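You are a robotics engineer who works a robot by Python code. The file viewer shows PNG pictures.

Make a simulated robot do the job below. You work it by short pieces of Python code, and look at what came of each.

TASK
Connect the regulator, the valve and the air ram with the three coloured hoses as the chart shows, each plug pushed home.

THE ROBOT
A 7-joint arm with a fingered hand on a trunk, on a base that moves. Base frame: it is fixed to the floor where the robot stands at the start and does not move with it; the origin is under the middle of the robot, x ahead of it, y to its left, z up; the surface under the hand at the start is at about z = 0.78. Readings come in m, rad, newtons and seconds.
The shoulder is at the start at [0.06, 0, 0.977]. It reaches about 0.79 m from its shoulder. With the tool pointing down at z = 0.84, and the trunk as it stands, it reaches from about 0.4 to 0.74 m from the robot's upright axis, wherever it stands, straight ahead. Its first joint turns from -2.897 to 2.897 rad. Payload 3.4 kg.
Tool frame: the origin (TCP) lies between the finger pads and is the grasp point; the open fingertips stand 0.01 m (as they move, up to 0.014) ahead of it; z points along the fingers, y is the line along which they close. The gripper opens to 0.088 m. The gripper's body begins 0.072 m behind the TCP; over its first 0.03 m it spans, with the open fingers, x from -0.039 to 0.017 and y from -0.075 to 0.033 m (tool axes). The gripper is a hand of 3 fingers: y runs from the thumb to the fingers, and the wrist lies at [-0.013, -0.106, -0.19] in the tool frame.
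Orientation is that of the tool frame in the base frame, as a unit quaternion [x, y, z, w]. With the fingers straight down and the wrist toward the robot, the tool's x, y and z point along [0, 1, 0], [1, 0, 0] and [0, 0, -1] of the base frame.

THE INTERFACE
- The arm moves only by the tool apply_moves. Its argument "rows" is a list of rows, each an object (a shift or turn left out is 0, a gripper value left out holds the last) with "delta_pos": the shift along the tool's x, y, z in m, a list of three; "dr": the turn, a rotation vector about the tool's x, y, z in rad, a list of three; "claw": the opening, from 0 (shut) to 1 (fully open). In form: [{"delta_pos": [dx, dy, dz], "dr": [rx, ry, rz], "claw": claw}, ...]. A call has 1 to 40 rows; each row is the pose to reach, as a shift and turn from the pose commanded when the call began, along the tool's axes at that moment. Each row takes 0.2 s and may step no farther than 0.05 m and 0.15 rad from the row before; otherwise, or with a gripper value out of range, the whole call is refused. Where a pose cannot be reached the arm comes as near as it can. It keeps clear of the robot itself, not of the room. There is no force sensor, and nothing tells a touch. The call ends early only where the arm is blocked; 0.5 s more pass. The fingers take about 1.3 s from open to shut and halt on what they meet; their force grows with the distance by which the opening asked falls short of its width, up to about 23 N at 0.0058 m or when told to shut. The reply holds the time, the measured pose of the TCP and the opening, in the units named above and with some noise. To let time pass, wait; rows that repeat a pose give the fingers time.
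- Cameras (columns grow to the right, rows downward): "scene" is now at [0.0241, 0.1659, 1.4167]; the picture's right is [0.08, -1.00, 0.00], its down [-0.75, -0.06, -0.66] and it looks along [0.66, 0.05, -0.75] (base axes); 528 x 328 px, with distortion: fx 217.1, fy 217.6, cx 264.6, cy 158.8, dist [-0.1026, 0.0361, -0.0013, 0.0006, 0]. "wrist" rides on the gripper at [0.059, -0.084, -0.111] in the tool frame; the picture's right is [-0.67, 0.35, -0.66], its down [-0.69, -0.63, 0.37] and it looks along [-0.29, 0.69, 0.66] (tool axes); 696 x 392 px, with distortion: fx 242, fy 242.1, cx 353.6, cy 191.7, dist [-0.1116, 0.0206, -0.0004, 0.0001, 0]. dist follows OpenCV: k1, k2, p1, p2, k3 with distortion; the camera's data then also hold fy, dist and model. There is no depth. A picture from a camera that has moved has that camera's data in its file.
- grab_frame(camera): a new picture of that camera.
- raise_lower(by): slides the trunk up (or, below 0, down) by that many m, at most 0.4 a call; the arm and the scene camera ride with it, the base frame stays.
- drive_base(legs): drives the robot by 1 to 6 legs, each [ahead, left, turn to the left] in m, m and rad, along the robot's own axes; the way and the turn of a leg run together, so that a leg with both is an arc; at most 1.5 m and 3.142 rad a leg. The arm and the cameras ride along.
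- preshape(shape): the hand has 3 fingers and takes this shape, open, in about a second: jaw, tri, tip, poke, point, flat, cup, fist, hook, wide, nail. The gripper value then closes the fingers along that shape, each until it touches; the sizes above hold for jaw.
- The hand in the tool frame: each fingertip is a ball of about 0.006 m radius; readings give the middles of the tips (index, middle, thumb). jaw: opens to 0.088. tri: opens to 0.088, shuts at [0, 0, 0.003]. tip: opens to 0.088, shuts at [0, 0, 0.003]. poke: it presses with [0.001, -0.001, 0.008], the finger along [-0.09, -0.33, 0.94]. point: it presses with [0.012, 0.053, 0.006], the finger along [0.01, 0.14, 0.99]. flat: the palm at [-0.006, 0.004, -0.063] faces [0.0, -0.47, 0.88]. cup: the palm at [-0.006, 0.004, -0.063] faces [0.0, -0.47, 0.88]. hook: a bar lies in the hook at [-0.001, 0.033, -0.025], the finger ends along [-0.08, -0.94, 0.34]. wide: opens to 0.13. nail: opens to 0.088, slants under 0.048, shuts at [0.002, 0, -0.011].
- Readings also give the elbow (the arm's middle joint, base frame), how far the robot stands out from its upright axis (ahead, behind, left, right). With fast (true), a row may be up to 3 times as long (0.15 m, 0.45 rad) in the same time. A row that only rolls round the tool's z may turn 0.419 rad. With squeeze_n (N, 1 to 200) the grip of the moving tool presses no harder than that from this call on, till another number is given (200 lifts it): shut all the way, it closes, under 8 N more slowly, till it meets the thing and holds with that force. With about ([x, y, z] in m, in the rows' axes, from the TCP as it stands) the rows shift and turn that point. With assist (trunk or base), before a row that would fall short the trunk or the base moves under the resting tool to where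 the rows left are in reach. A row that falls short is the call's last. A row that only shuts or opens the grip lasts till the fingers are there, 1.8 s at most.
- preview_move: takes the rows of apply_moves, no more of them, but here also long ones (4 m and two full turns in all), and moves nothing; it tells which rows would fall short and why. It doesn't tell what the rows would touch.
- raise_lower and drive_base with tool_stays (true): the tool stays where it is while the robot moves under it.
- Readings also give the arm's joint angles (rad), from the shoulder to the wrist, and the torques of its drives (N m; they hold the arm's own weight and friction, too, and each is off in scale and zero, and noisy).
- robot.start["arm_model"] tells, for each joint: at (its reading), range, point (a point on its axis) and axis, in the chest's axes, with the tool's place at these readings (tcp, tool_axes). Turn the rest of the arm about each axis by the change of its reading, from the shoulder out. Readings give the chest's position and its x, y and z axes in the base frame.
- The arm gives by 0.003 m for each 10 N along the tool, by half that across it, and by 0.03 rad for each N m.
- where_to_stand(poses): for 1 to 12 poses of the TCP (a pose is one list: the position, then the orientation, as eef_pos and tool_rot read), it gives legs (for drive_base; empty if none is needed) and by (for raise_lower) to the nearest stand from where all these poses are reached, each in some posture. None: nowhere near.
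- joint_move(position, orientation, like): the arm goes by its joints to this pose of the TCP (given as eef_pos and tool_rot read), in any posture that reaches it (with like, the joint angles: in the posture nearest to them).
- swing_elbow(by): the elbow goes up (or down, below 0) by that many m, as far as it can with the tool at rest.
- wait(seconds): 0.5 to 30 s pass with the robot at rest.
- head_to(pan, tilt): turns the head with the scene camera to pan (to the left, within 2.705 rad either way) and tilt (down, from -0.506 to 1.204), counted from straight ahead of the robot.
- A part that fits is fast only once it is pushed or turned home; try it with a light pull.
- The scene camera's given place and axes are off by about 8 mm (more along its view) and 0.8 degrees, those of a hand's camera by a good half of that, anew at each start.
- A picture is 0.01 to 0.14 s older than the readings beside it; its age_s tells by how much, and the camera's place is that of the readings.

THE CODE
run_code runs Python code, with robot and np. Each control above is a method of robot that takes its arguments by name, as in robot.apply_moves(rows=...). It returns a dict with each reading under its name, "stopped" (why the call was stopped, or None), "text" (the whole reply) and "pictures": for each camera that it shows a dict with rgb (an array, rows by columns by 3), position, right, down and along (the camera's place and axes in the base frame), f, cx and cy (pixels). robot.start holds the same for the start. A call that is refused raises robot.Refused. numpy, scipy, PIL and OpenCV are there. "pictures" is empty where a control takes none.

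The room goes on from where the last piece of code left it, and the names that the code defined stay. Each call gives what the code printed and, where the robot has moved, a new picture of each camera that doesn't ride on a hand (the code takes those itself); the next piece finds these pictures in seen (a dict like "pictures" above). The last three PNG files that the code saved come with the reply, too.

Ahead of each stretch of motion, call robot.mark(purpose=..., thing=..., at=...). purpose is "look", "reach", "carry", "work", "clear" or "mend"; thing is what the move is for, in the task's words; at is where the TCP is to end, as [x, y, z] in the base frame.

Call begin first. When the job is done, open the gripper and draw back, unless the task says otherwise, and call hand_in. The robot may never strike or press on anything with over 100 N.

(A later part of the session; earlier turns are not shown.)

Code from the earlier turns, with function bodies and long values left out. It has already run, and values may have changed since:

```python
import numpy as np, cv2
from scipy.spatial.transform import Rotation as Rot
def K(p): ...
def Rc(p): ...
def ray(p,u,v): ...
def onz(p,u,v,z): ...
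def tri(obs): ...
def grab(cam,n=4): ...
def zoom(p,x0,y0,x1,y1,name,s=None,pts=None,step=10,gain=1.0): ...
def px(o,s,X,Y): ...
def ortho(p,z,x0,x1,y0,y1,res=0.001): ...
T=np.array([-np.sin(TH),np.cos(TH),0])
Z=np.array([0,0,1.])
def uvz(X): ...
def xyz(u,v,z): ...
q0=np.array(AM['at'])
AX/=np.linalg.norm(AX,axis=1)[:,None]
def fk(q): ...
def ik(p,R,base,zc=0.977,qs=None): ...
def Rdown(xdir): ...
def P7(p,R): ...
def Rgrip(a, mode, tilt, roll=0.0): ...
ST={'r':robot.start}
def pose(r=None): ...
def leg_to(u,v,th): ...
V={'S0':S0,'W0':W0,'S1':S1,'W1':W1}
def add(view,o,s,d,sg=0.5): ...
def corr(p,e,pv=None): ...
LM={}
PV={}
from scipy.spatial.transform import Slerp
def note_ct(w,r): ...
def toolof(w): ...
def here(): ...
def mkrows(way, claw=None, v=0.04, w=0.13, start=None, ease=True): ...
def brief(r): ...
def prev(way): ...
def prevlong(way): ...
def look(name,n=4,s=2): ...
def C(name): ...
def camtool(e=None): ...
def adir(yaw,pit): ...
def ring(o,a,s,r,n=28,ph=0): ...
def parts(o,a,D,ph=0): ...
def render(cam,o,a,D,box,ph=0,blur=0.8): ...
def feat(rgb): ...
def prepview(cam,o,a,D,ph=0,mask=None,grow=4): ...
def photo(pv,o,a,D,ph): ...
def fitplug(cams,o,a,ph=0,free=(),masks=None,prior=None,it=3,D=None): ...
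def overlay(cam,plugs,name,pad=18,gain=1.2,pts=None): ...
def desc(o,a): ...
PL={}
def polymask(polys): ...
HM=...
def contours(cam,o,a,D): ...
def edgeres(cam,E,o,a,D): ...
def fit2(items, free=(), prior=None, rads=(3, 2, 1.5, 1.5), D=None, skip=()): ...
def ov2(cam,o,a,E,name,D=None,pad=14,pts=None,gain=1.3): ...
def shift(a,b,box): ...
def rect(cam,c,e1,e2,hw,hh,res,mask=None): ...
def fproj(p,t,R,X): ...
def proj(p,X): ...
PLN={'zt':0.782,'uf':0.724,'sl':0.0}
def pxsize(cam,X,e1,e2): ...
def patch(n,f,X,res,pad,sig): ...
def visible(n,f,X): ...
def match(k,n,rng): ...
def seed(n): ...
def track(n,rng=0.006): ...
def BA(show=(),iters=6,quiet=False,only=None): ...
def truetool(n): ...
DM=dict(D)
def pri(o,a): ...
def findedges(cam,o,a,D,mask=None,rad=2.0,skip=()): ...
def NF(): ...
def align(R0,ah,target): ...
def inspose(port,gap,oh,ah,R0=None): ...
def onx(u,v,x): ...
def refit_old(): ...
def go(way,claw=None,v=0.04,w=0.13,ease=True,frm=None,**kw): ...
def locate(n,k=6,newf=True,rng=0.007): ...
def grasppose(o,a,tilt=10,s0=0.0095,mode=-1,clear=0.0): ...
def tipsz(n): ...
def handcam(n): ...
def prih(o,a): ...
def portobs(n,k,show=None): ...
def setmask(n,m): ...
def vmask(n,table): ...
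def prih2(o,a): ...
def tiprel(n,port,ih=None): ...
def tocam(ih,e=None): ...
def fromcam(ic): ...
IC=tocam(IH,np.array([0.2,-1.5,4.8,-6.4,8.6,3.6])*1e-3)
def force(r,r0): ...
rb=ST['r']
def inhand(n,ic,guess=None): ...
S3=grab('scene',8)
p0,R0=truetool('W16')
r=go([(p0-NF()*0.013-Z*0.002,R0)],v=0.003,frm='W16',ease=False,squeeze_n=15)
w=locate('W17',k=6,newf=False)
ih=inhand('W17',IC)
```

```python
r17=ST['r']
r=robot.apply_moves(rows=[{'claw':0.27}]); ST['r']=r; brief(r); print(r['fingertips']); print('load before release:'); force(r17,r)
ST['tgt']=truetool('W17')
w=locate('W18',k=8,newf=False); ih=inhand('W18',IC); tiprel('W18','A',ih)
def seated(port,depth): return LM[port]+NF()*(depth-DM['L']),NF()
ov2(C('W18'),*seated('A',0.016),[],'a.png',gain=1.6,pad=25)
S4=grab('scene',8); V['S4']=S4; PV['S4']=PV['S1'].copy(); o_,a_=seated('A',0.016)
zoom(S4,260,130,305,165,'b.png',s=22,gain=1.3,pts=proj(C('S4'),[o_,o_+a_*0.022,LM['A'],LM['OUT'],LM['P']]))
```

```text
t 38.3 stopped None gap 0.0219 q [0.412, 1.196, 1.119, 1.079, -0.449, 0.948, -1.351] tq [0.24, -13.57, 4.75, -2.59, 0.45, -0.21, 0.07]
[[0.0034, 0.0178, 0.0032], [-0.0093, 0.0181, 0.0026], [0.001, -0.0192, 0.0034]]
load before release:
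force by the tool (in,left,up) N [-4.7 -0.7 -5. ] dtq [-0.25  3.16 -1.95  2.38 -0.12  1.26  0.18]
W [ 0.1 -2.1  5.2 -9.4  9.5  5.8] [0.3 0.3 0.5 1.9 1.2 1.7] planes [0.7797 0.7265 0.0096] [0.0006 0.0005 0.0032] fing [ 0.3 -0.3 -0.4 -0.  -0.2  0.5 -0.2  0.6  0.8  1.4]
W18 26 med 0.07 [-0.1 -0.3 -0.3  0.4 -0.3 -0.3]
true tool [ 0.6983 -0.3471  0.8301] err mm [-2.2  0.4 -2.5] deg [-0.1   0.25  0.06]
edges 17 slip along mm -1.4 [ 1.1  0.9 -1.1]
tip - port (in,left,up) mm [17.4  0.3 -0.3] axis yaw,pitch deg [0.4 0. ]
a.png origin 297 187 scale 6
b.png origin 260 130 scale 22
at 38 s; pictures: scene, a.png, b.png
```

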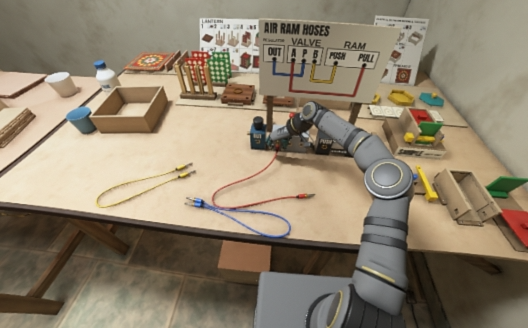

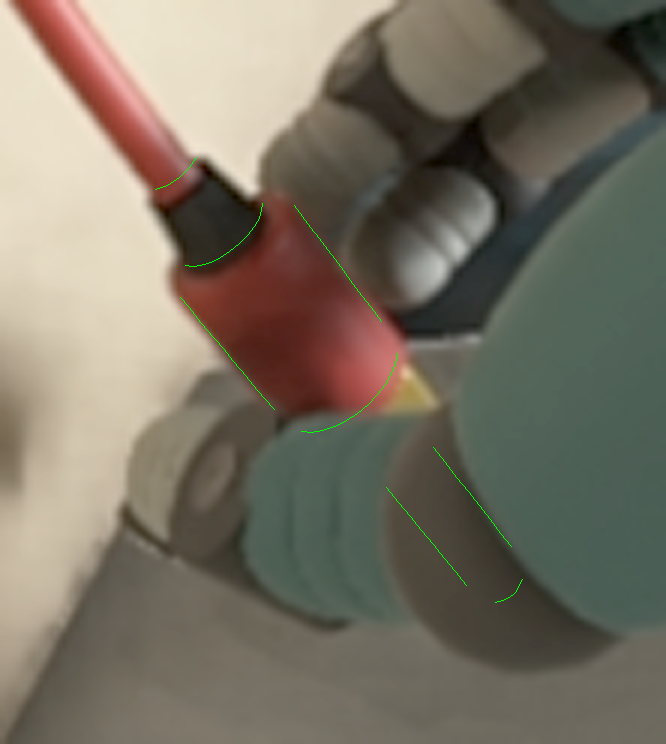

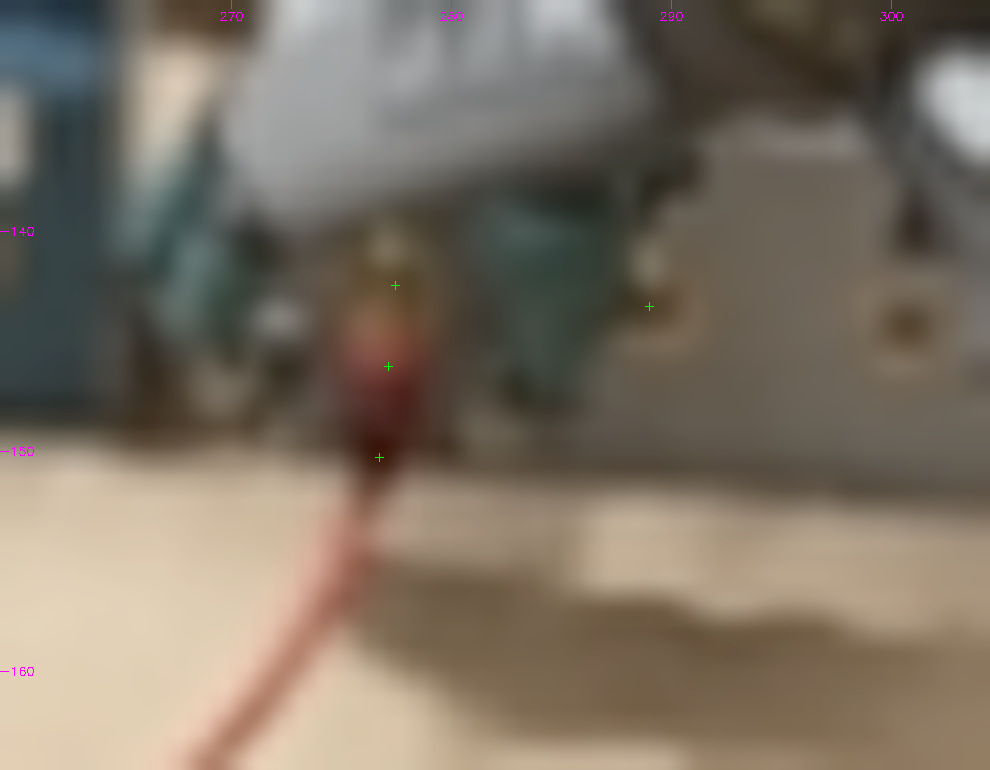

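```python
def depthfit(n,port,skip=('p+','p-','tip','bf','s+','s-','ch'),mask=None,rng=(0.0,0.032)):
    c=C(n); c.pop('_g',None); best=None; nf=NF()
    for d in np.arange(*rng,0.0015):
        E=findedges(c,*seated(port,d),DM,mask,1.5,('p+','p-','tip','bf','s+','s-'))
        if best is None or len(E)>best[0]: best=(len(E),d)
    o,a=seated(port,best[1]); m=o-c['position']; m-=nf*(m@nf); m/=np.linalg.norm(m); b=np.cross(nf,m); b*=np.sign(b[2])
    def pr(o,a): return np.r_[(a-nf)/0.002,(o-LM[port])@m/0.0001]
    O,A,D,Es,s,cov=fit2([(o,a,[(c,mask)])],prior=pr,rads=(3,2,1.5),skip=skip)
    d=(O[0]-LM[port])@nf+DM['L']; print(n,port,'edges',len(Es[0][0]),'depth mm %.1f'%(d*1000),'rear off axis mm %.1f'%((O[0]-LM[port])@b*1000)); ST['E']=Es[0][0]; ST['fit']=(O[0],A[0]); return d
for n in('W14','W15','W16','W17','W18'): depthfit(n,'A')
depthfit('W18','A',skip=('p+','p-','tip'),mask=HM)
ov2(C('W18'),*ST['fit'],ST['E'],'a.png',gain=1.6)
```

```text
W14 A edges 12 depth mm 6.3 rear off axis mm -0.4
W15 A edges 12 depth mm 17.0 rear off axis mm 0.7
W16 A edges 12 depth mm 17.5 rear off axis mm 0.8
W17 A edges 12 depth mm 17.2 rear off axis mm -0.6
W18 A edges 12 depth mm 17.3 rear off axis mm -0.3
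W18 A edges 32 depth mm 17.4 rear off axis mm -0.1
a.png origin 309 200 scale 8
at 38 s; pictures: a.png
```

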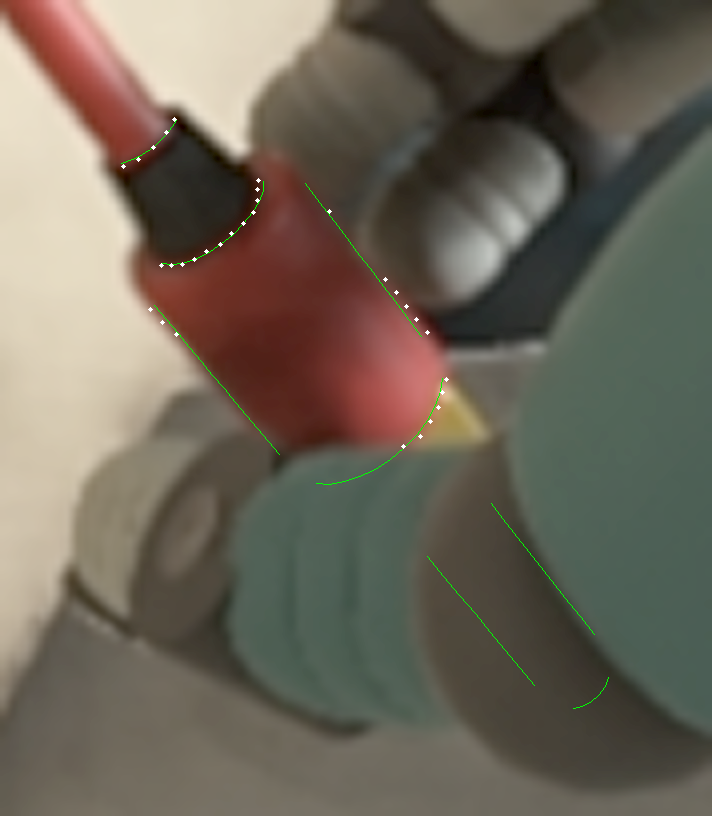

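```python
rb=ST['r']
robot.mark(purpose='work',thing='press red hose plug home in port A',at=list(map(float,truetool('W18')[0]+NF()*0.01)))
r=robot.apply_moves(rows=[{'claw':0.0}],squeeze_n=12); ST['r']=r; brief(r); print(r['fingertips']); force(r,rb)
w=locate('W19',k=4,newf=False); depthfit('W19','A')
def push(d,left=0,up=0,n=None,**kw):
    p,R=here(); D=R.T@(NF()*d+T*left+Z*up); n=n or max(1,int(np.ceil(np.linalg.norm(D)/0.003)))
    r=robot.apply_moves(rows=[{'delta_pos':list(map(float,D*(i+1)/n))} for i in range(n)],**kw); ST['r']=r; brief(r); print(r['fingertips']); ST.pop('tgt',None); return r
r=push(0.004); force(r,rb)
w=locate('W20',k=4,newf=False); depthfit('W20','A'); print(uvz(truetool('W20')[0]))
```

```text
t 39.8 stopped None gap 0.01 q [0.412, 1.196, 1.119, 1.079, -0.449, 0.948, -1.351] tq [0.48, -13.66, 4.86, -2.93, 0.46, -0.23, 0.09]
[[0.0053, 0.0102, 0.0033], [-0.0091, 0.0105, 0.0025], [0.0006, -0.0114, 0.0019]]
force by the tool (in,left,up) N [-0.1 -0.4  0.8] dtq [ 0.24 -0.09  0.11 -0.34  0.01 -0.02  0.02]
W [ 0.1 -2.1  5.2 -9.4  9.6  5.8] [0.3 0.3 0.5 1.9 1.2 1.7] planes [0.7798 0.7265 0.0096] [0.0006 0.0005 0.0032] fing [ 0.3 -0.3 -0.4  0.  -0.2  0.5 -0.2  0.6  0.8  1.5]
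W19 25 med 0.06 [-0.1 -0.3 -0.3  0.3 -0.3 -0.3]
true tool [ 0.6985 -0.3469  0.8298] err mm [-2.   0.5 -2.8] deg [-0.09  0.25  0.08]
W19 A edges 12 depth mm 17.5 rear off axis mm 0.5
t 40.6 stopped None gap 0.0101 q [0.398, 1.206, 1.117, 1.051, -0.449, 0.963, -1.358] tq [1.52, -14.3, 4.47, -5.18, -0.12, -1.48, -0.16]
[[0.0053, 0.0102, 0.0033], [-0.0091, 0.0105, 0.0025], [0.0006, -0.0107, 0.0015]]
force by the tool (in,left,up) N [ 6.5 -0.7  0.2] dtq [ 1.28 -0.73 -0.28 -2.59 -0.57 -1.27 -0.23]
W [ 0.  -2.2  5.3 -9.7  9.6  5.9] [0.3 0.3 0.5 1.8 1.2 1.7] planes [0.7798 0.7266 0.0099] [0.0006 0.0005 0.0032] fing [ 0.3 -0.2 -0.4  0.  -0.2  0.5 -0.1  0.6  0.8  1.5]
W20 25 med 0.09 [-1.1  0.6 -0.5 -0.8 -0.  -1. ]
W20 A edges 12 depth mm 17.8 rear off axis mm 0.7
[ 0.7001 -0.3467  0.8302]
at 41 s; pictures: scene
```

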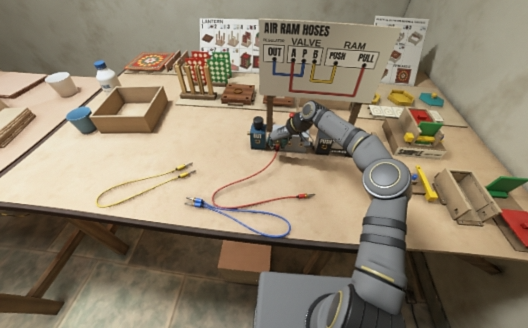

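```python
r=push(0.007,squeeze_n=20); force(r,rb)
w=locate('W21',k=4,newf=False); depthfit('W21','A'); print(uvz(truetool('W21')[0]))
```

```text
t 41.8 stopped None gap 0.0089 q [0.368, 1.229, 1.108, 0.99, -0.45, 0.988, -1.372] tq [1.16, -17.41, 6.87, -6.3, 0.47, -2.68, -0.2]
[[0.0094, 0.0076, 0.0036], [-0.0088, 0.0096, 0.0032], [0.0039, -0.0086, 0.0021]]
force by the tool (in,left,up) N [10.2  1.8  5.5] dtq [ 0.92 -3.84  2.12 -3.71  0.02 -2.47 -0.27]
W [ 0.1 -2.1  5.2 -9.5  9.6  5.8] [0.3 0.3 0.5 1.8 1.1 1.6] planes [0.7798 0.7265 0.0097] [0.0006 0.0005 0.0032] fing [ 0.3 -0.2 -0.4  0.  -0.2  0.5 -0.2  0.6  0.8  1.5]
W21 25 med 0.09 [ 0.7 -0.5  0.2 -0.3 -0.7  0.1]
W21 A edges 12 depth mm 18.2 rear off axis mm 1.2
[ 0.7065 -0.3471  0.8267]
at 43 s; pictures: scene
```

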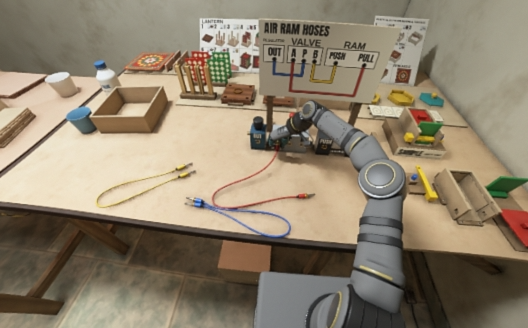

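```python
r=push(-0.013,squeeze_n=14); force(r,rb)
w=locate('W22',k=4,newf=False); depthfit('W22','A'); print(uvz(truetool('W22')[0]))
zoom(w,300,195,430,350,'a.png',s=6,gain=1.4)
```

```text
t 47.8 stopped None gap 0.008 q [0.414, 1.199, 1.11, 1.084, -0.449, 0.937, -1.353] tq [-1.2, -18.26, 9.35, -1.86, 2.04, 0.69, 0.29]
[[0.0037, 0.0073, 0.0029], [-0.0094, 0.0096, 0.0016], [-0.004, -0.0079, 0.0011]]
force by the tool (in,left,up) N [-8.   0.5 12.3] dtq [-1.44 -4.69  4.6   0.73  1.59  0.9   0.22]
W [ 0.  -2.2  5.3 -9.7  9.6  5.9] [0.3 0.3 0.5 1.8 1.1 1.6] planes [0.7798 0.7266 0.0099] [0.0006 0.0005 0.0032] fing [ 0.3 -0.2 -0.4  0.  -0.2  0.5 -0.1  0.6  0.8  1.5]
W22 26 med 0.08 [-0.9  0.5 -0.1  0.3  0.7  0.3]
W22 A edges 12 depth mm 18.6 rear off axis mm 1.0
[ 0.7007 -0.3481  0.8244]
a.png origin 300 195 scale 6
at 48 s; pictures: scene, a.png
```

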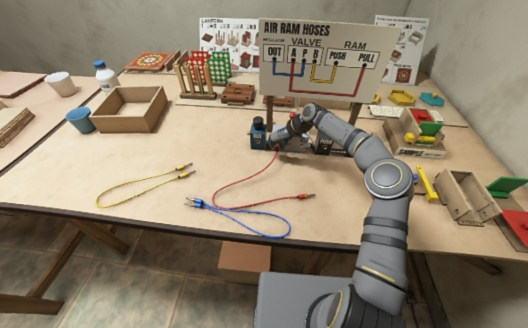

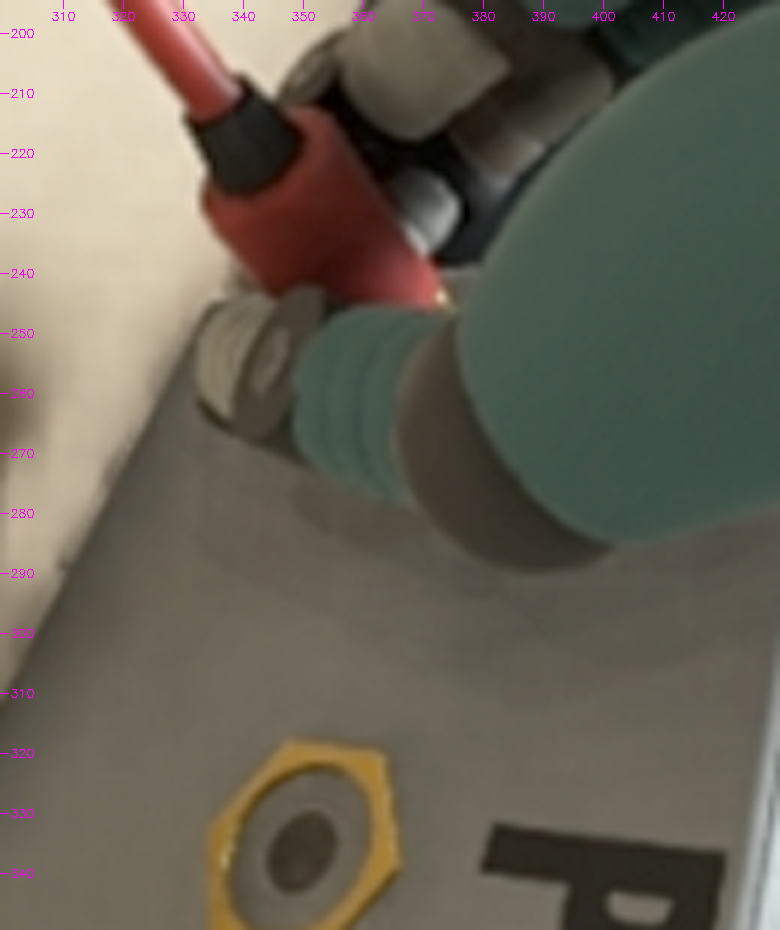

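```python
r=robot.apply_moves(rows=[{'claw':0.25}]); ST['r']=r; brief(r); rb=r
w=locate('W23',k=4,newf=False); depthfit('W23','A'); print(uvz(truetool('W23')[0]))
p,R=here(); D=R.T@(-NF()*0.004)
r=robot.apply_moves(rows=[{'claw':0.0},{'delta_pos':list(map(float,D/2))},{'delta_pos':list(map(float,D))}],squeeze_n=8); ST['r']=r; brief(r); print(r['fingertips']); force(r,rb)
w=locate('W24',k=4,newf=False); depthfit('W24','A'); print(uvz(truetool('W24')[0]))
zoom(w,300,195,430,350,'a.png',s=6,gain=1.4)
```

```text
t 49.2 stopped None gap 0.0222 q [0.417, 1.189, 1.115, 1.094, -0.445, 0.939, -1.349] tq [0.29, -13.01, 4.73, -2.62, 0.42, -0.2, 0.07]
W [ 0.1 -2.2  5.3 -9.8  9.6  5.9] [0.3 0.3 0.5 1.8 1.1 1.6] planes [0.7798 0.7266 0.01  ] [0.0006 0.0005 0.0032] fing [ 0.3 -0.2 -0.4  0.  -0.2  0.5 -0.1  0.6  0.8  1.5]
W23 27 med 0.08 [-0.4  0.  -0.1 -1.2 -0.4 -0.5]
W23 A edges 12 depth mm 17.7 rear off axis mm 0.8
[ 0.6967 -0.3468  0.8298]
t 51.1 stopped None gap 0.0101 q [0.428, 1.182, 1.117, 1.119, -0.445, 0.925, -1.346] tq [-0.06, -13.25, 5.07, -0.91, 0.9, 0.71, 0.25]
[[0.0039, 0.0096, 0.0028], [-0.0097, 0.0108, 0.0035], [-0.0012, -0.0113, 0.002]]
force by the tool (in,left,up) N [-5.  -0.2  1.5] dtq [-0.35 -0.24  0.34  1.71  0.48  0.91  0.18]
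W [ 0.1 -2.2  5.3 -9.9  9.6  6. ] [0.3 0.3 0.5 1.8 1.1 1.6] planes [0.7797 0.7266 0.0101] [0.0006 0.0005 0.0032] fing [ 0.3 -0.2 -0.4  0.  -0.2  0.5 -0.1  0.6  0.8  1.5]
W24 27 med 0.09 [-0.6  0.1  0.7 -0.1 -0.   0.4]
W24 A edges 12 depth mm 17.7 rear off axis mm 0.3
[ 0.6952 -0.3468  0.8286]
a.png origin 300 195 scale 6
at 51 s; pictures: scene, a.png
```

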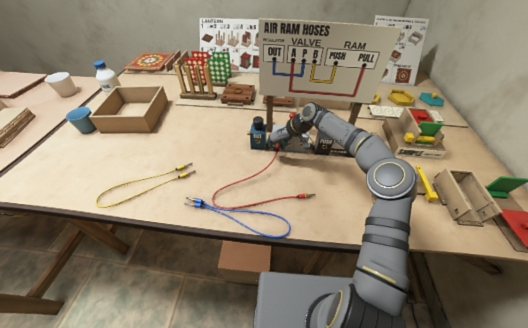

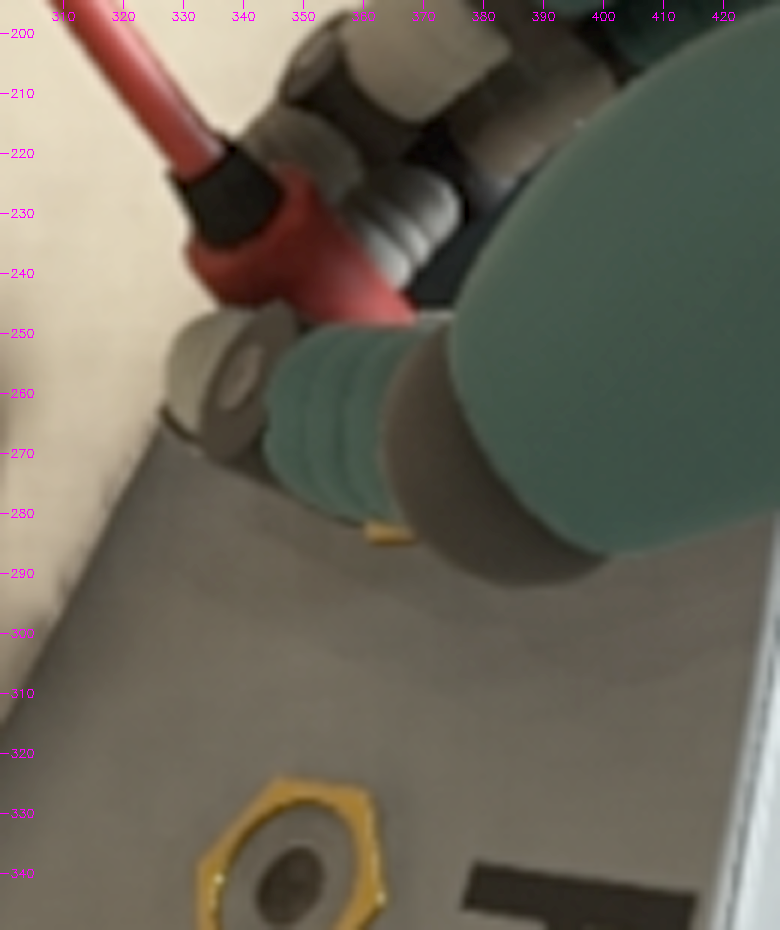

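```python
o_,a_=seated('A',0.0176)
Rp=Rgrip(NF(),-1,58); pp=o_+a_*0.006-Rp[:,2]*0.003-Z*0.0008
p0,R0=truetool('W23'); p0=p0-NF()*0.004
st=(p0,R0)
rows=mkrows([(pp,Rp)],claw=0.33,w=0.12,start=st)
print(robot.preview_move(rows=rows)['text'])
r=robot.apply_moves(rows=[{'claw':0.33}]+rows); ST['r']=r; brief(r); ST['tgt']=(pp,Rp); rb=r
w=locate('W25',k=6); depthfit('W25','A',skip=('p+','p-','tip'),mask=HM)
zoom(w,0,0,696,392,'a.png',s=2,step=50,gain=1.3)
ov2(C('W25'),*ST['fit'],ST['E'],'b.png',gain=1.6,pad=25)
```

```text
every row is in reach
fingertips at the last pose, as now bent (base frame): [[0.768, -0.022, 0.825], [0.774, -0.018, 0.837], [0.779, -0.041, 0.831]]
t 54.6 stopped None gap 0.0282 q [0.592, 0.864, 0.901, 1.899, -0.63, -0.291, -1.44] tq [-0.06, -10.32, 3.86, -2.83, 0.16, -0.64, 0.04]
W [  0.   -2.2   5.3 -10.    9.6   6.2] [0.3 0.3 0.4 1.7 1.1 1.5] planes [0.7798 0.7265 0.0101] [0.0005 0.0004 0.003 ] fing [ 0.3 -0.2 -0.4  0.  -0.2  0.5 -0.1  0.6  0.8  1.5]
W25 5 med 0.05 [ 0.1  0.3 -0.4 -0.4  0.9  0.2]
true tool [ 0.6902 -0.347   0.831 ] err mm [ 0.1 -0.1  0.2] deg [ 0.47  0.05 -0.14]
W25 A edges 41 depth mm 16.5 rear off axis mm 0.3
a.png origin 0 0 scale 2
b.png origin 303 204 scale 8
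at 55 s; pictures: scene, a.png, b.png
```

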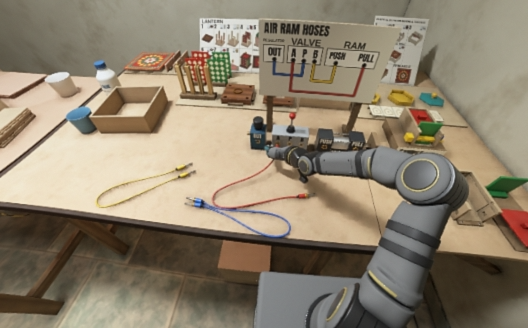

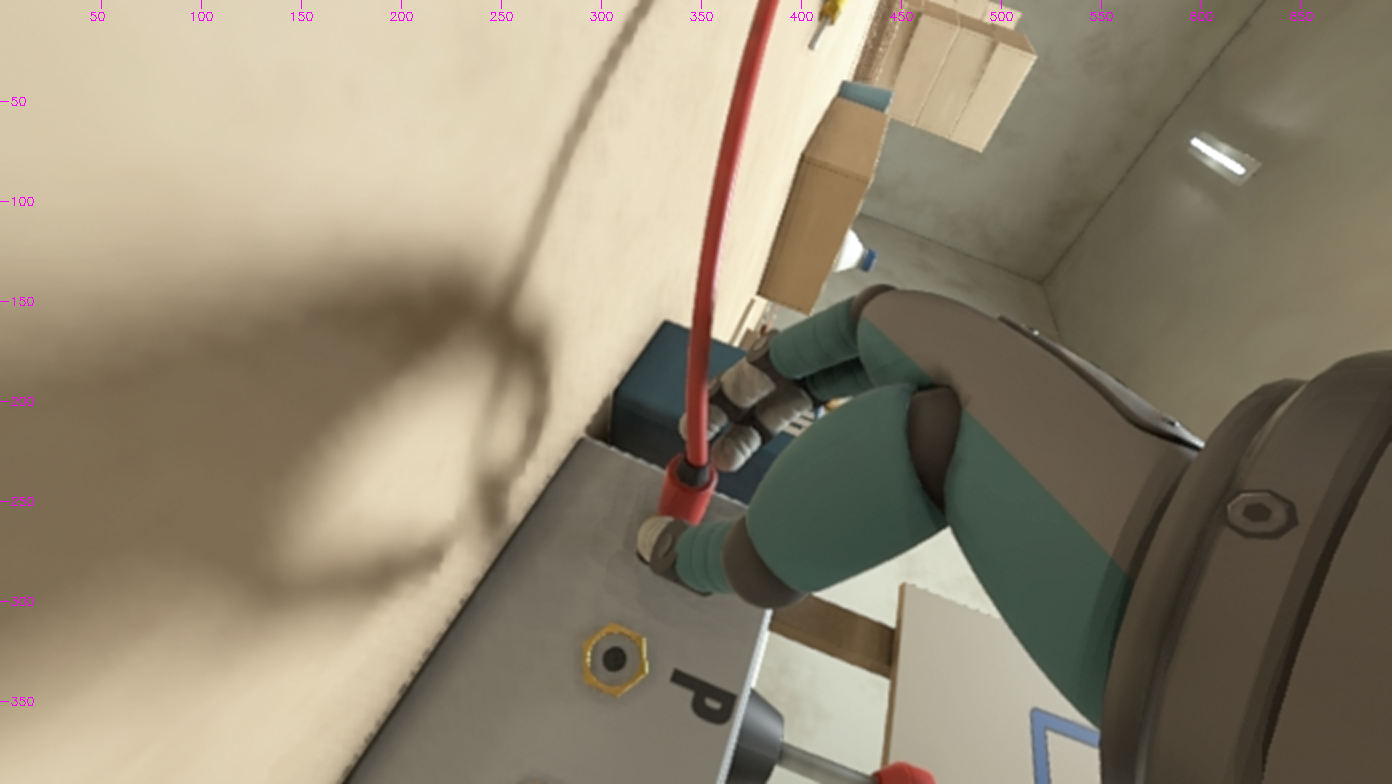

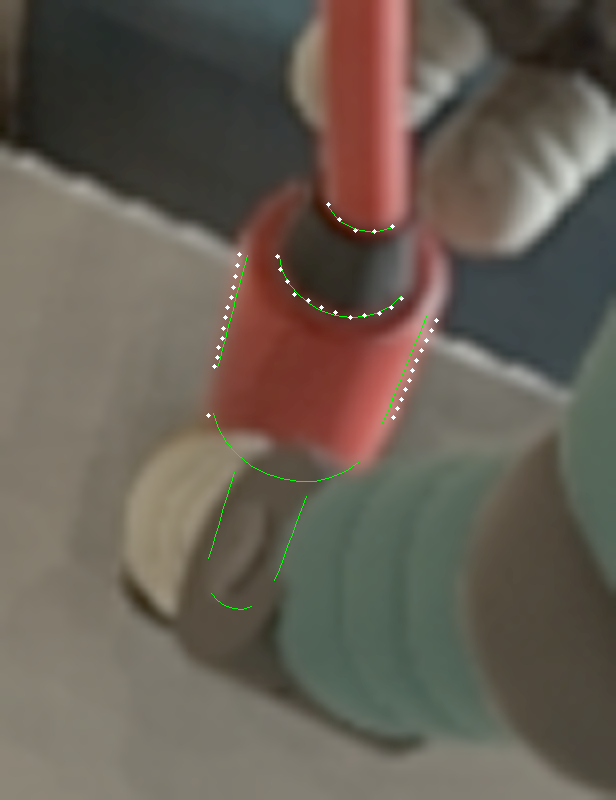

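```python
portobs('W25','P'); BA(quiet=True); depthfit('W25','A',skip=('p+','p-','tip'),mask=HM)
p,R=here(); D=R.T@(NF()*0.012)
r=robot.apply_moves(rows=[{'claw':0.0}]+[{'delta_pos':list(map(float,D*(i+1)/3))} for i in range(3)],squeeze_n=200); ST['r']=r; brief(r); print(r['fingertips']); force(r,rb); ST.pop('tgt',None)
w=locate('W26',k=4,newf=False); portobs('W26','P'); BA(quiet=True); depthfit('W26','A'); print(uvz(truetool('W26')[0]))
ov2(C('W26'),*ST['fit'],ST['E'],'b.png',gain=1.6,pad=25)
```

```text
W25 P offset right/down mm [ 0.25 -0.28]
W25 A edges 41 depth mm 16.4 rear off axis mm 0.1
t 56.5 stopped None gap 0.007 q [0.593, 0.89, 0.911, 1.868, -0.654, -0.262, -1.431] tq [4.01, -11.57, 3.11, -9.37, 0.19, -2.14, -0.21]
[[0.0046, 0.0093, 0.0033], [-0.0104, 0.0088, 0.0027], [0.0016, -0.0109, 0.0018]]
force by the tool (in,left,up) N [12.1 -3.   1.7] dtq [ 4.07 -1.25 -0.75 -6.54  0.03 -1.5  -0.25]
W [  0.   -2.2   5.2 -10.2   9.9   6.6] [0.3 0.3 0.4 1.7 1.  1.4] planes [0.7798 0.7266 0.0108] [0.0005 0.0004 0.003 ] fing [ 0.3 -0.3 -0.4 -0.  -0.2  0.5 -0.2  0.5  0.8  1.5]
W26 6 med 0.33 [-0.8  0.4 -0.1  1.1  0.9 -0.5]
W26 P offset right/down mm [0.09 0.21]
W26 A edges 4 depth mm 18.0 rear off axis mm -0.1
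[ 0.6938 -0.3459  0.8307]
b.png origin 303 203 scale 8
at 57 s; pictures: scene, b.png
```

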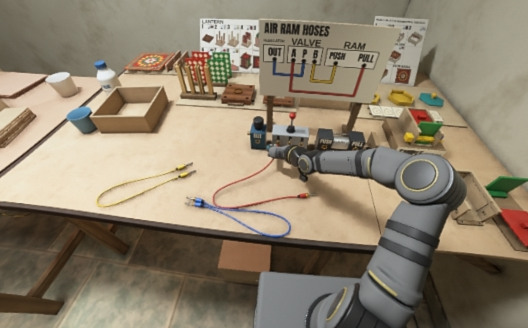

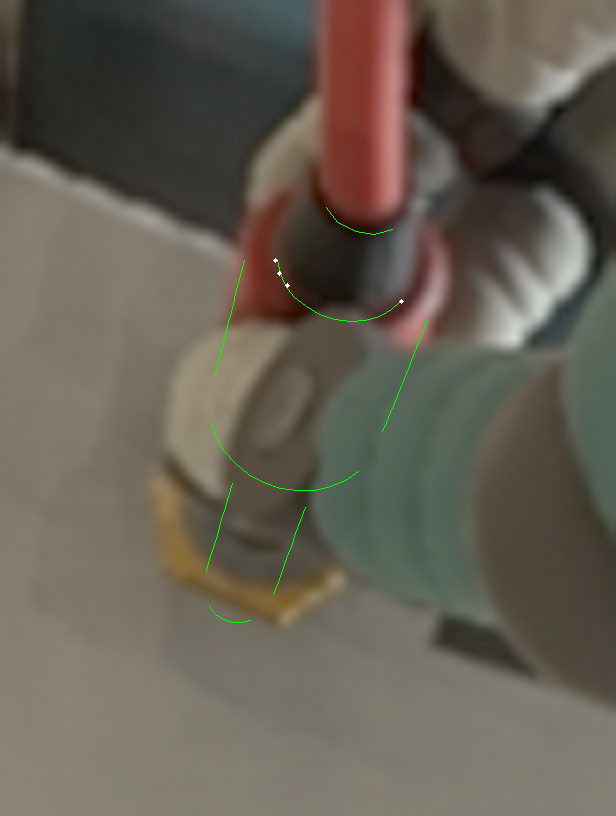

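```python
r=push(0.007,n=2); force(r,rb)
w=locate('W27',k=4,newf=False); portobs('W27','P'); BA(quiet=True); print(uvz(truetool('W27')[0]))
for n in('W25','W26','W27'): depthfit(n,'A',skip=('p+','p-','tip','bf','s+','s-','cb'))
for n in('W26','W27'): print(shift(V['W25']['rgb'],V[n]['rgb'],(340,222,356,236)),shift(V['W25']['rgb'],V[n]['rgb'],(285,305,330,355)))
ov2(C('W27'),*ST['fit'],ST['E'],'b.png',gain=1.6,pad=25)
```

```text
t 57.5 stopped None gap 0.0069 q [0.585, 0.915, 0.915, 1.827, -0.67, -0.241, -1.429] tq [2.14, -12.11, 3.33, -8.0, 0.25, -2.05, -0.18]
[[0.0046, 0.0093, 0.0033], [-0.012, 0.0081, 0.0029], [0.0016, -0.0109, 0.0018]]
force by the tool (in,left,up) N [12.8 -0.  -0. ] dtq [ 2.2  -1.79 -0.53 -5.17  0.09 -1.41 -0.22]
W [  0.   -2.2   5.2 -10.3   9.8   6.5] [0.3 0.3 0.4 1.6 1.  1.3] planes [0.7799 0.7266 0.0108] [0.0005 0.0004 0.0029] fing [ 0.3 -0.2 -0.4 -0.  -0.2  0.5 -0.2  0.5  0.8  1.5]
W27 5 med 0.15 [-0.1 -0.1 -0.2 -0.5  0.2  0.8]
W27 P offset right/down mm [0.09 0.04]
[ 0.7034 -0.3463  0.831 ]
W25 A edges 5 depth mm 16.6 rear off axis mm 0.1
W26 A edges 5 depth mm 16.5 rear off axis mm -0.7
W27 A edges 5 depth mm 25.0 rear off axis mm -0.3
[-0.3093 -2.4106] [-0.247   0.7545]
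[ 0.1578 -4.0151] [ 0.4145 -4.087 ]
b.png origin 303 200 scale 8
at 58 s; pictures: scene, b.png
```

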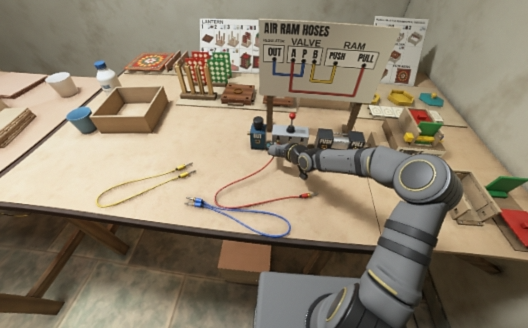

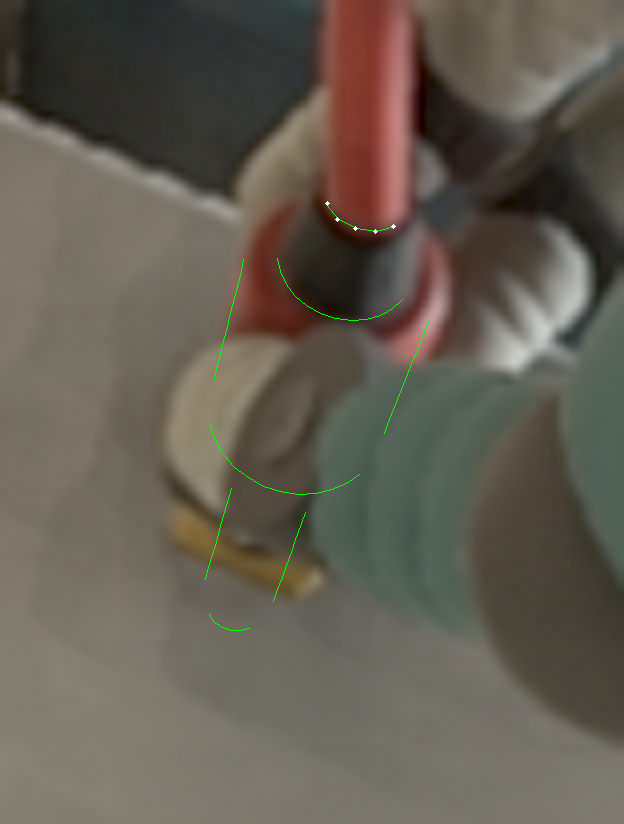

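```python
def fj(r,r0):
    q=np.array(r['joint angles']); p,R,pts=fk(q); Rr=np.eye(3); J=[]; n=np.array(r['chest axes'])@NF()
    for i in range(7):
        J.append(np.cross(Rr@AX[i],p-pts[i])@n); Rr=Rr@Rot.from_rotvec(AX[i]*(q[i]-q0[i])).as_matrix()
    J=np.array(J); dt=np.array(r['joint torques'])-np.array(r0['joint torques']); print('axial N %.1f'%(J@dt/(J@J)),'levers',J.round(2),'each',(dt/J).round(0)); return J@dt/(J@J)
fj(V['W26']['r'],rb); fj(V['W27']['r'],rb); fj(V['W16']['r'],V['W13']['r'])
r=push(0.007,n=2); force(r,rb); fj(r,rb)
w=locate('W28',k=4,newf=False); portobs('W28','P'); BA(quiet=True); print(uvz(truetool('W28')[0]))
depthfit('W28','A',skip=('p+','p-','tip','bf','s+','s-','cb'))
ov2(C('W28'),*ST['fit'],ST['E'],'b.png',gain=1.6,pad=25)
```

```text
axial N 16.8 levers [ 0.18 -0.12 -0.05 -0.4   0.01 -0.11 -0.02] each [23. 10. 15. 16.  5. 14. 11.]
axial N 13.1 levers [ 0.18 -0.12 -0.05 -0.39  0.   -0.11 -0.02] each [12. 15. 11. 13. 23. 13. 10.]
axial N 15.5 levers [ 0.18 -0.13 -0.01 -0.31 -0.07 -0.2  -0.03] each [12. 18. 70. 15. 14. 19. 16.]
t 58.5 stopped None gap 0.0073 q [0.579, 0.935, 0.918, 1.799, -0.684, -0.223, -1.426] tq [3.07, -12.95, 4.48, -10.23, 0.08, -2.68, -0.29]
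[[0.0041, 0.007, 0.0036], [-0.012, 0.0081, 0.0029], [0.0026, -0.0104, 0.0021]]
force by the tool (in,left,up) N [14.6 -0.8  2.9] dtq [ 3.13 -2.63  0.62 -7.4  -0.08 -2.04 -0.33]
axial N 18.5 levers [ 0.18 -0.12 -0.04 -0.39  0.   -0.11 -0.02] each [ 18.  21. -14.  19. -41.  19.  15.]
W [  0.1  -2.3   5.1 -10.6   9.9   6.8] [0.3 0.3 0.4 1.6 1.  1.3] planes [0.78   0.7266 0.0112] [0.0004 0.0004 0.0029] fing [ 0.2 -0.2 -0.5 -0.  -0.3  0.5 -0.3  0.5  0.7  1.5]
W28 6 med 0.13 [-0.7 -0.3 -0.4 -0.3  1.5  1.5]
W28 P offset right/down mm [ 0.04 -0.06]
[ 0.7074 -0.3461  0.8306]
W28 A edges 5 depth mm 26.8 rear off axis mm -0.4
b.png origin 304 198 scale 8
at 59 s; pictures: scene, b.png
```

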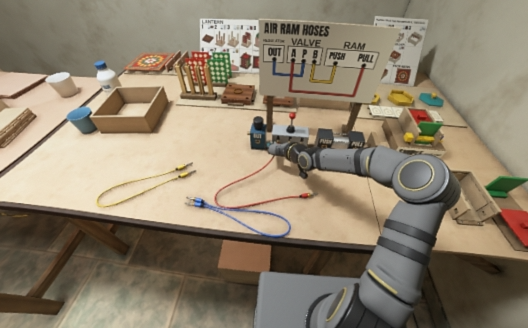

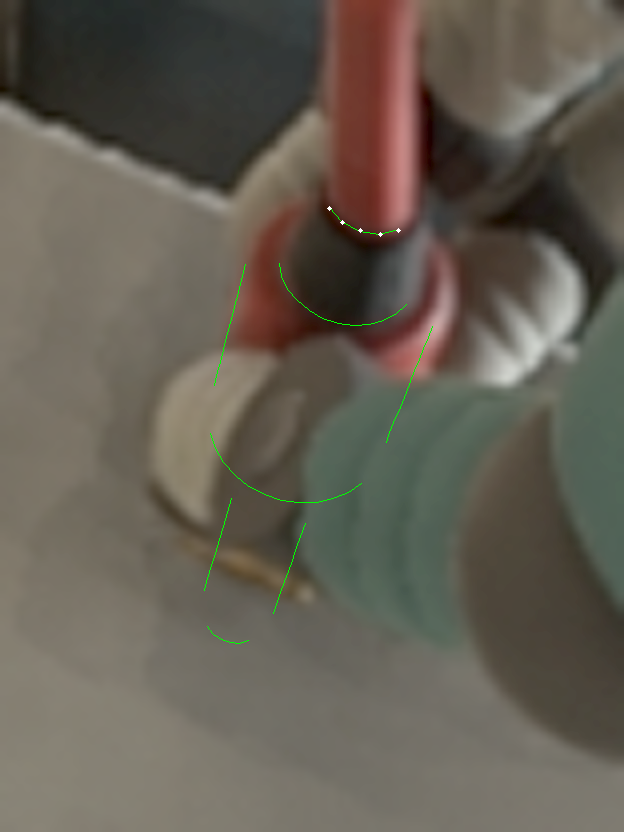

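```python
r=push(0.005,n=2); fj(r,rb)
w=locate('W29',k=4,newf=False); portobs('W29','P'); BA(quiet=True); print(uvz(truetool('W29')[0]))
depthfit('W29','A',skip=('p+','p-','tip','bf','s+','s-','cb'))
ov2(C('W29'),*ST['fit'],ST['E'],'b.png',gain=1.6,pad=25)
```

```text
t 59.3 stopped None gap 0.0072 q [0.578, 0.96, 0.927, 1.772, -0.703, -0.202, -1.426] tq [4.54, -15.28, 5.53, -12.36, 0.07, -3.62, -0.35]
[[0.0052, 0.0045, 0.0025], [-0.0113, 0.0072, 0.0015], [0.0044, -0.0107, 0.0022]]
axial N 25.3 levers [ 0.18 -0.13 -0.04 -0.39 -0.   -0.11 -0.02] each [ 26.  39. -44.  24. 323.  27.  17.]
W [  0.1  -2.3   5.1 -10.6   9.9   6.8] [0.3 0.3 0.4 1.6 1.  1.2] planes [0.78   0.7265 0.0112] [0.0004 0.0004 0.0029] fing [ 0.2 -0.2 -0.5 -0.  -0.3  0.5 -0.3  0.5  0.7  1.5]
W29 4 med 0.05 [ 0.3 -0.1 -0.1  0.3  0.4 -0.6]
W29 P offset right/down mm [0.01 0.03]
[ 0.7138 -0.3449  0.8283]
W29 A edges 5 depth mm 27.0 rear off axis mm 0.6
b.png origin 308 195 scale 7
at 60 s; pictures: scene, b.png
```

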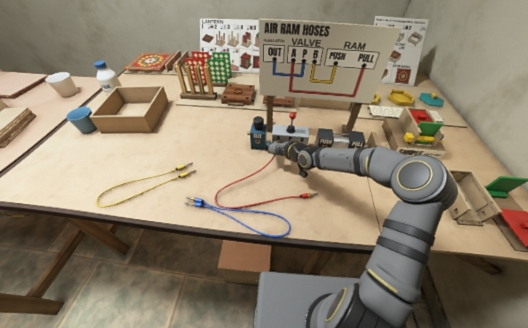

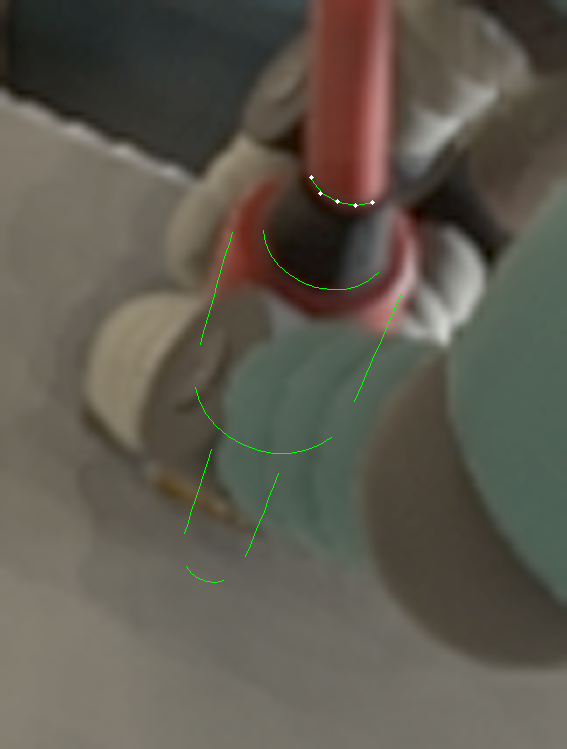

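```python
r=push(-0.013,n=3,squeeze_n=10); fj(r,rb)
w=locate('W30',k=4,newf=False); portobs('W30','P'); BA(quiet=True); print(uvz(truetool('W30')[0]))
depthfit('W30','A',skip=('p+','p-','tip','bf','s+','s-','cb'))
S5=grab('scene',8); V['S5']=S5; PV['S5']=PV['S1'].copy()
zoom(S5,170,165,330,245,'a.png',s=8)
```

```text
t 61.0 stopped None gap 0.0079 q [0.571, 0.927, 0.906, 1.801, -0.677, -0.234, -1.424] tq [0.01, -13.67, 6.38, -4.19, 0.06, -1.53, 0.07]
[[0.0055, 0.0067, 0.0029], [-0.0097, 0.0087, 0.0038], [0.0039, -0.0094, 0.0026]]
axial N 4.4 levers [ 0.18 -0.13 -0.04 -0.39  0.   -0.11 -0.02] each [  0.  26. -57.   3. -33.   8.  -1.]
W [  0.1  -2.3   5.1 -10.6   9.9   6.8] [0.3 0.3 0.4 1.6 1.  1.2] planes [0.7801 0.7264 0.011 ] [0.0004 0.0004 0.0028] fing [ 0.2 -0.2 -0.5  0.  -0.3  0.5 -0.3  0.6  0.8  1.5]
W30 5 med 0.09 [ 0.6  0.6 -1.2 -2.   0.6 -0.3]
W30 P offset right/down mm [0.   0.01]
[ 0.7118 -0.3466  0.8286]
W30 A edges 5 depth mm 27.3 rear off axis mm 1.3
a.png origin 170 165 scale 8
at 63 s; pictures: scene, a.png
```

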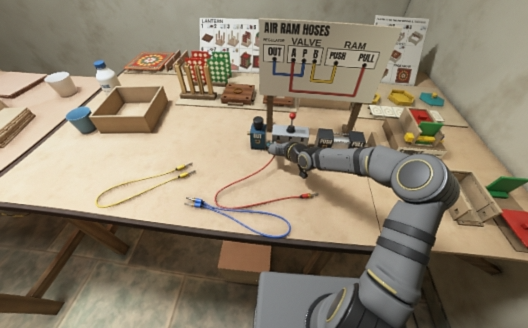

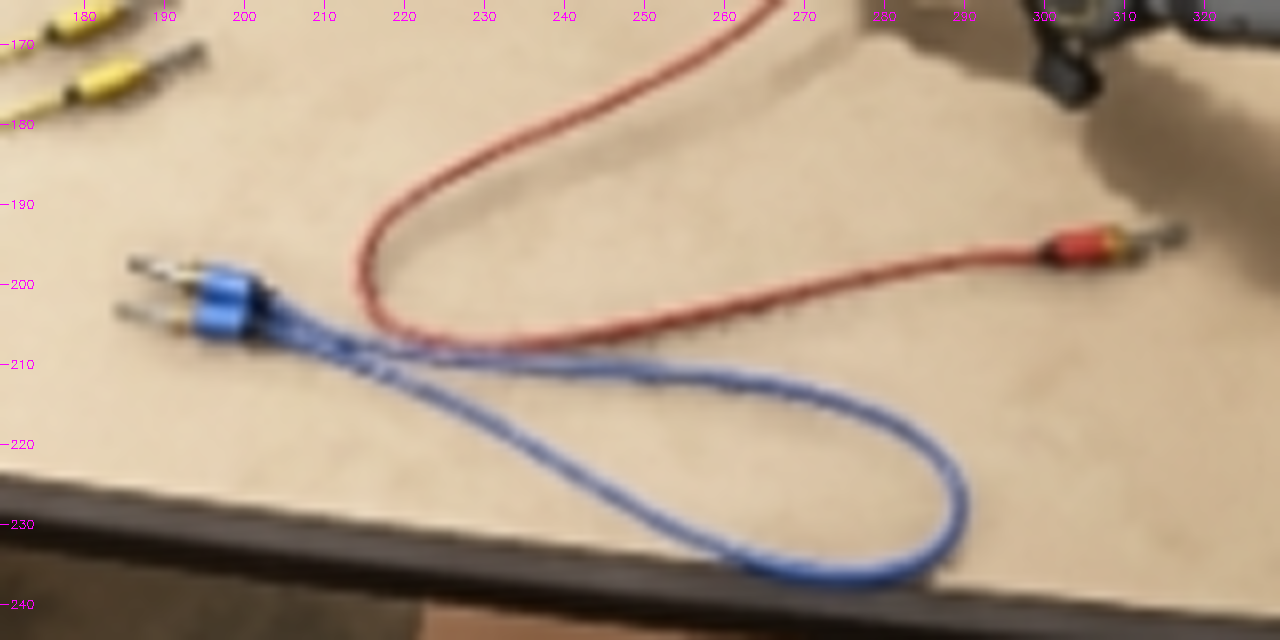

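```python
r=push(-0.006,n=2); fj(r,rb)
w=locate('W31',k=4,newf=False); portobs('W31','P'); BA(quiet=True); print(uvz(truetool('W31')[0]))
depthfit('W31','A',skip=('p+','p-','tip','bf','s+','s-','cb'))
def sceneplug(n,back,tip):
    b=onz(C(n),*back,PLN['zt']+0.0093); t=onz(C(n),*tip,PLN['zt']+0.007); a=(t-b)/np.linalg.norm(t-b); print('len',np.linalg.norm(t-b)); mid=(b+t)/2
    o=mid-a*(0.0665/2-0.0083); print(desc(o,a)); return o,a
PL['r2']=sceneplug('S5',px((170,165),8,1040,254),px((170,165),8,1186,234))
g,Rg=grasppose(*PL['r2']); p0,R0=truetool('W31'); Rm=Slerp([0,1],Rot.from_matrix([R0,Rg]))
way=[(p0-NF()*0.02+Z*0.03,Rm(0.04).as_matrix()),(xyz(0.6,-0.39,0.875),Rm(0.5).as_matrix()),(g+Z*0.06,Rg)]
prev(way)
for tl in (13,):
    Ri=Rgrip(NF(),-1,tl); prevlong(way+[(g,Rg),(g+Z*0.04,Rg),(xyz(0.64,-0.646,0.83),Ri),(xyz(0.70,-0.646,0.83),Ri),(xyz(0.69,-0.646,0.83),Rgrip(NF(),-1,58)),(xyz(0.725,-0.646,0.83),Rgrip(NF(),-1,58))])
```

```text
t 63.4 stopped None gap 0.0083 q [0.572, 0.911, 0.897, 1.824, -0.667, -0.253, -1.426] tq [0.67, -12.14, 4.92, -1.87, 0.16, -0.73, 0.12]
[[0.0051, 0.0068, 0.0017], [-0.0097, 0.0094, 0.0036], [0.0054, -0.0086, 0.0006]]
axial N -0.3 levers [ 0.18 -0.13 -0.05 -0.39  0.01 -0.11 -0.02] each [  4.  14. -23.  -2.   0.   1.  -4.]
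W [  0.   -2.3   5.1 -10.5   9.8   6.7] [0.3 0.3 0.3 1.5 1.  1.2] planes [0.78   0.7264 0.0108] [0.0004 0.0004 0.0028] fing [ 0.3 -0.2 -0.4  0.  -0.2  0.5 -0.2  0.6  0.8  1.5]
W31 5 med 0.17 [ 0.6  0.6 -0.2  0.  -0.8 -0.6]
W31 P offset right/down mm [0.02 0.01]
[ 0.7068 -0.3465  0.828 ]
W31 A edges 5 depth mm 27.7 rear off axis mm 1.1
len 0.0656079196742765
o [ 0.5198 -0.4436  0.7891] yaw -74.8 pitch -2.0
every row is in reach
fingertips at the last pose, as now bent (base frame): [[0.66, -0.191, 0.85], [0.672, -0.199, 0.851], [0.648, -0.2, 0.851]]
would fall short: row 6, 7, 8, 9 (row 6: joint 7 at its end (1 is at the shoulder); short by 0.148 m and 0.873 rad; another posture of the arm reaches the last pose; with assist the robot looks for a place from which the rows are in reach)
fingertips at the last pose, as now bent (base frame): [[0.92, -0.286, 0.828], [0.926, -0.279, 0.839], [0.925, -0.3, 0.828]]
at 65 s; pictures: scene
```

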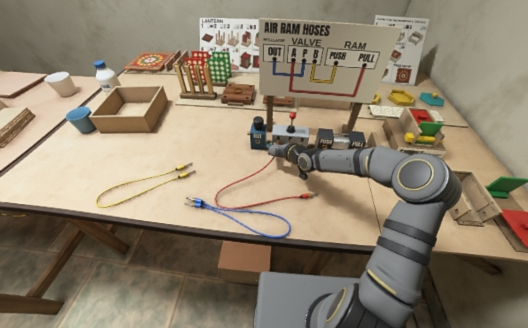

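```python
def dense(way,v=0.049,w=0.145,start=None):
    return mkrows(way,v=v,w=w,start=start,ease=False)
Ri=Rgrip(NF(),-1,13); Rq=Rgrip(NF(),-1,58)
rest=[(g,Rg),(g+Z*0.04,Rg),(xyz(0.64,-0.646,0.83),Ri),(xyz(0.697,-0.646,0.83),Ri),(xyz(0.69,-0.646,0.83),Rq),(xyz(0.725,-0.646,0.83),Rq)]
for tl,yw in ((30,-10),(20,-20),(15,-30),(10,-10)):
    a1=Rot.from_euler('z',np.radians(yw)).apply(NF())
    way=[(p0-NF()*0.02+Z*0.03,Rgrip(NF(),-1,48)),(xyz(0.63,-0.37,0.88),Rgrip(a1,-1,tl)),(g+Z*0.06,Rg)]
    print(tl,yw); prevlong(way+rest)
```

```text
30 -10
every row is in reach
fingertips at the last pose, as now bent (base frame): [[0.92, -0.286, 0.828], [0.926, -0.279, 0.839], [0.925, -0.3, 0.828]]
20 -20
every row is in reach
fingertips at the last pose, as now bent (base frame): [[0.92, -0.286, 0.828], [0.926, -0.279, 0.839], [0.925, -0.3, 0.828]]
15 -30
every row is in reach
fingertips at the last pose, as now bent (base frame): [[0.92, -0.286, 0.828], [0.926, -0.279, 0.839], [0.925, -0.3, 0.828]]
10 -10
every row is in reach
fingertips at the last pose, as now bent (base frame): [[0.92, -0.286, 0.828], [0.926, -0.279, 0.839], [0.925, -0.3, 0.828]]
at 65 s; pictures: scene
```

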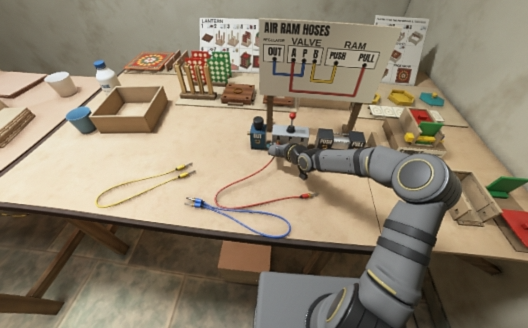

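```python
a1=Rot.from_euler('z',np.radians(-10)).apply(NF())
way=[(p0-NF()*0.015+Z*0.028,Rgrip(NF(),-1,48)),(xyz(0.63,-0.37,0.88),Rgrip(a1,-1,28)),(g+Z*0.06,Rg)]
robot.mark(purpose='clear',thing='red hose plug in port A',at=list(map(float,way[0][0])))
r=robot.apply_moves(rows=[{'claw':0.34}],squeeze_n=12)
robot.mark(purpose='reach',thing='second red hose plug',at=list(map(float,g)))
r=go(way,claw=0.34,frm='W31')
w=locate('W32')
def tableprior(o,a): return np.array([(o[2]+a[2]*0.028-PLN['zt']-0.008)/0.0004,(a[2]+0.04)/0.1])
O,A,D,Es,s,cov=fit2([(*PL['r2'],[(C('W32'),HM)])],prior=tableprior,rads=(6,4,3,2,1.5),skip=('p+',))
print(desc(O[0],A[0]),np.sqrt(np.diag(cov))); ov2(C('W32'),O[0],A[0],Es[0][0],'b.png')
zoom(w,0,0,696,392,'a.png',s=2,step=50)
```

```text
t 70.3 stopped None gap 0.0272 q [2.361, 0.061, 2.58, 2.41, -0.866, 0.19, 0.698] tq [-0.05, 5.03, -0.12, -4.03, 0.08, -0.2, 0.03]
14 rows; tips [[0.0046, 0.0206, 0.004], [-0.0094, 0.0215, 0.0038], [0.0005, -0.0221, 0.0032]]
W [  0.   -2.4   5.1 -10.5   9.8   6.8] [0.3 0.2 0.3 1.5 1.  1.1] planes [0.78   0.7264 0.0111] [0.0004 0.0004 0.0028] fing [ 0.3 -0.1 -0.4  0.1 -0.2  0.6 -0.2  0.6  0.8  1.6]
W32 24 med 0.13 [ 0.9  0.5 -0.4  0.8 -1.2 -1.6]
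true tool [ 0.516  -0.4523  0.854 ] err mm [-6.1 -0.1  4.4] deg [-0.25 -0.14  0.11]
o [ 0.5202 -0.4423  0.7886] yaw -73.7 pitch -1.6 [0.6136 0.0882 0.8313 0.7812 0.896 ]
b.png origin 256 213 scale 10
a.png origin 0 0 scale 2
at 72 s; pictures: scene, b.png, a.png
```

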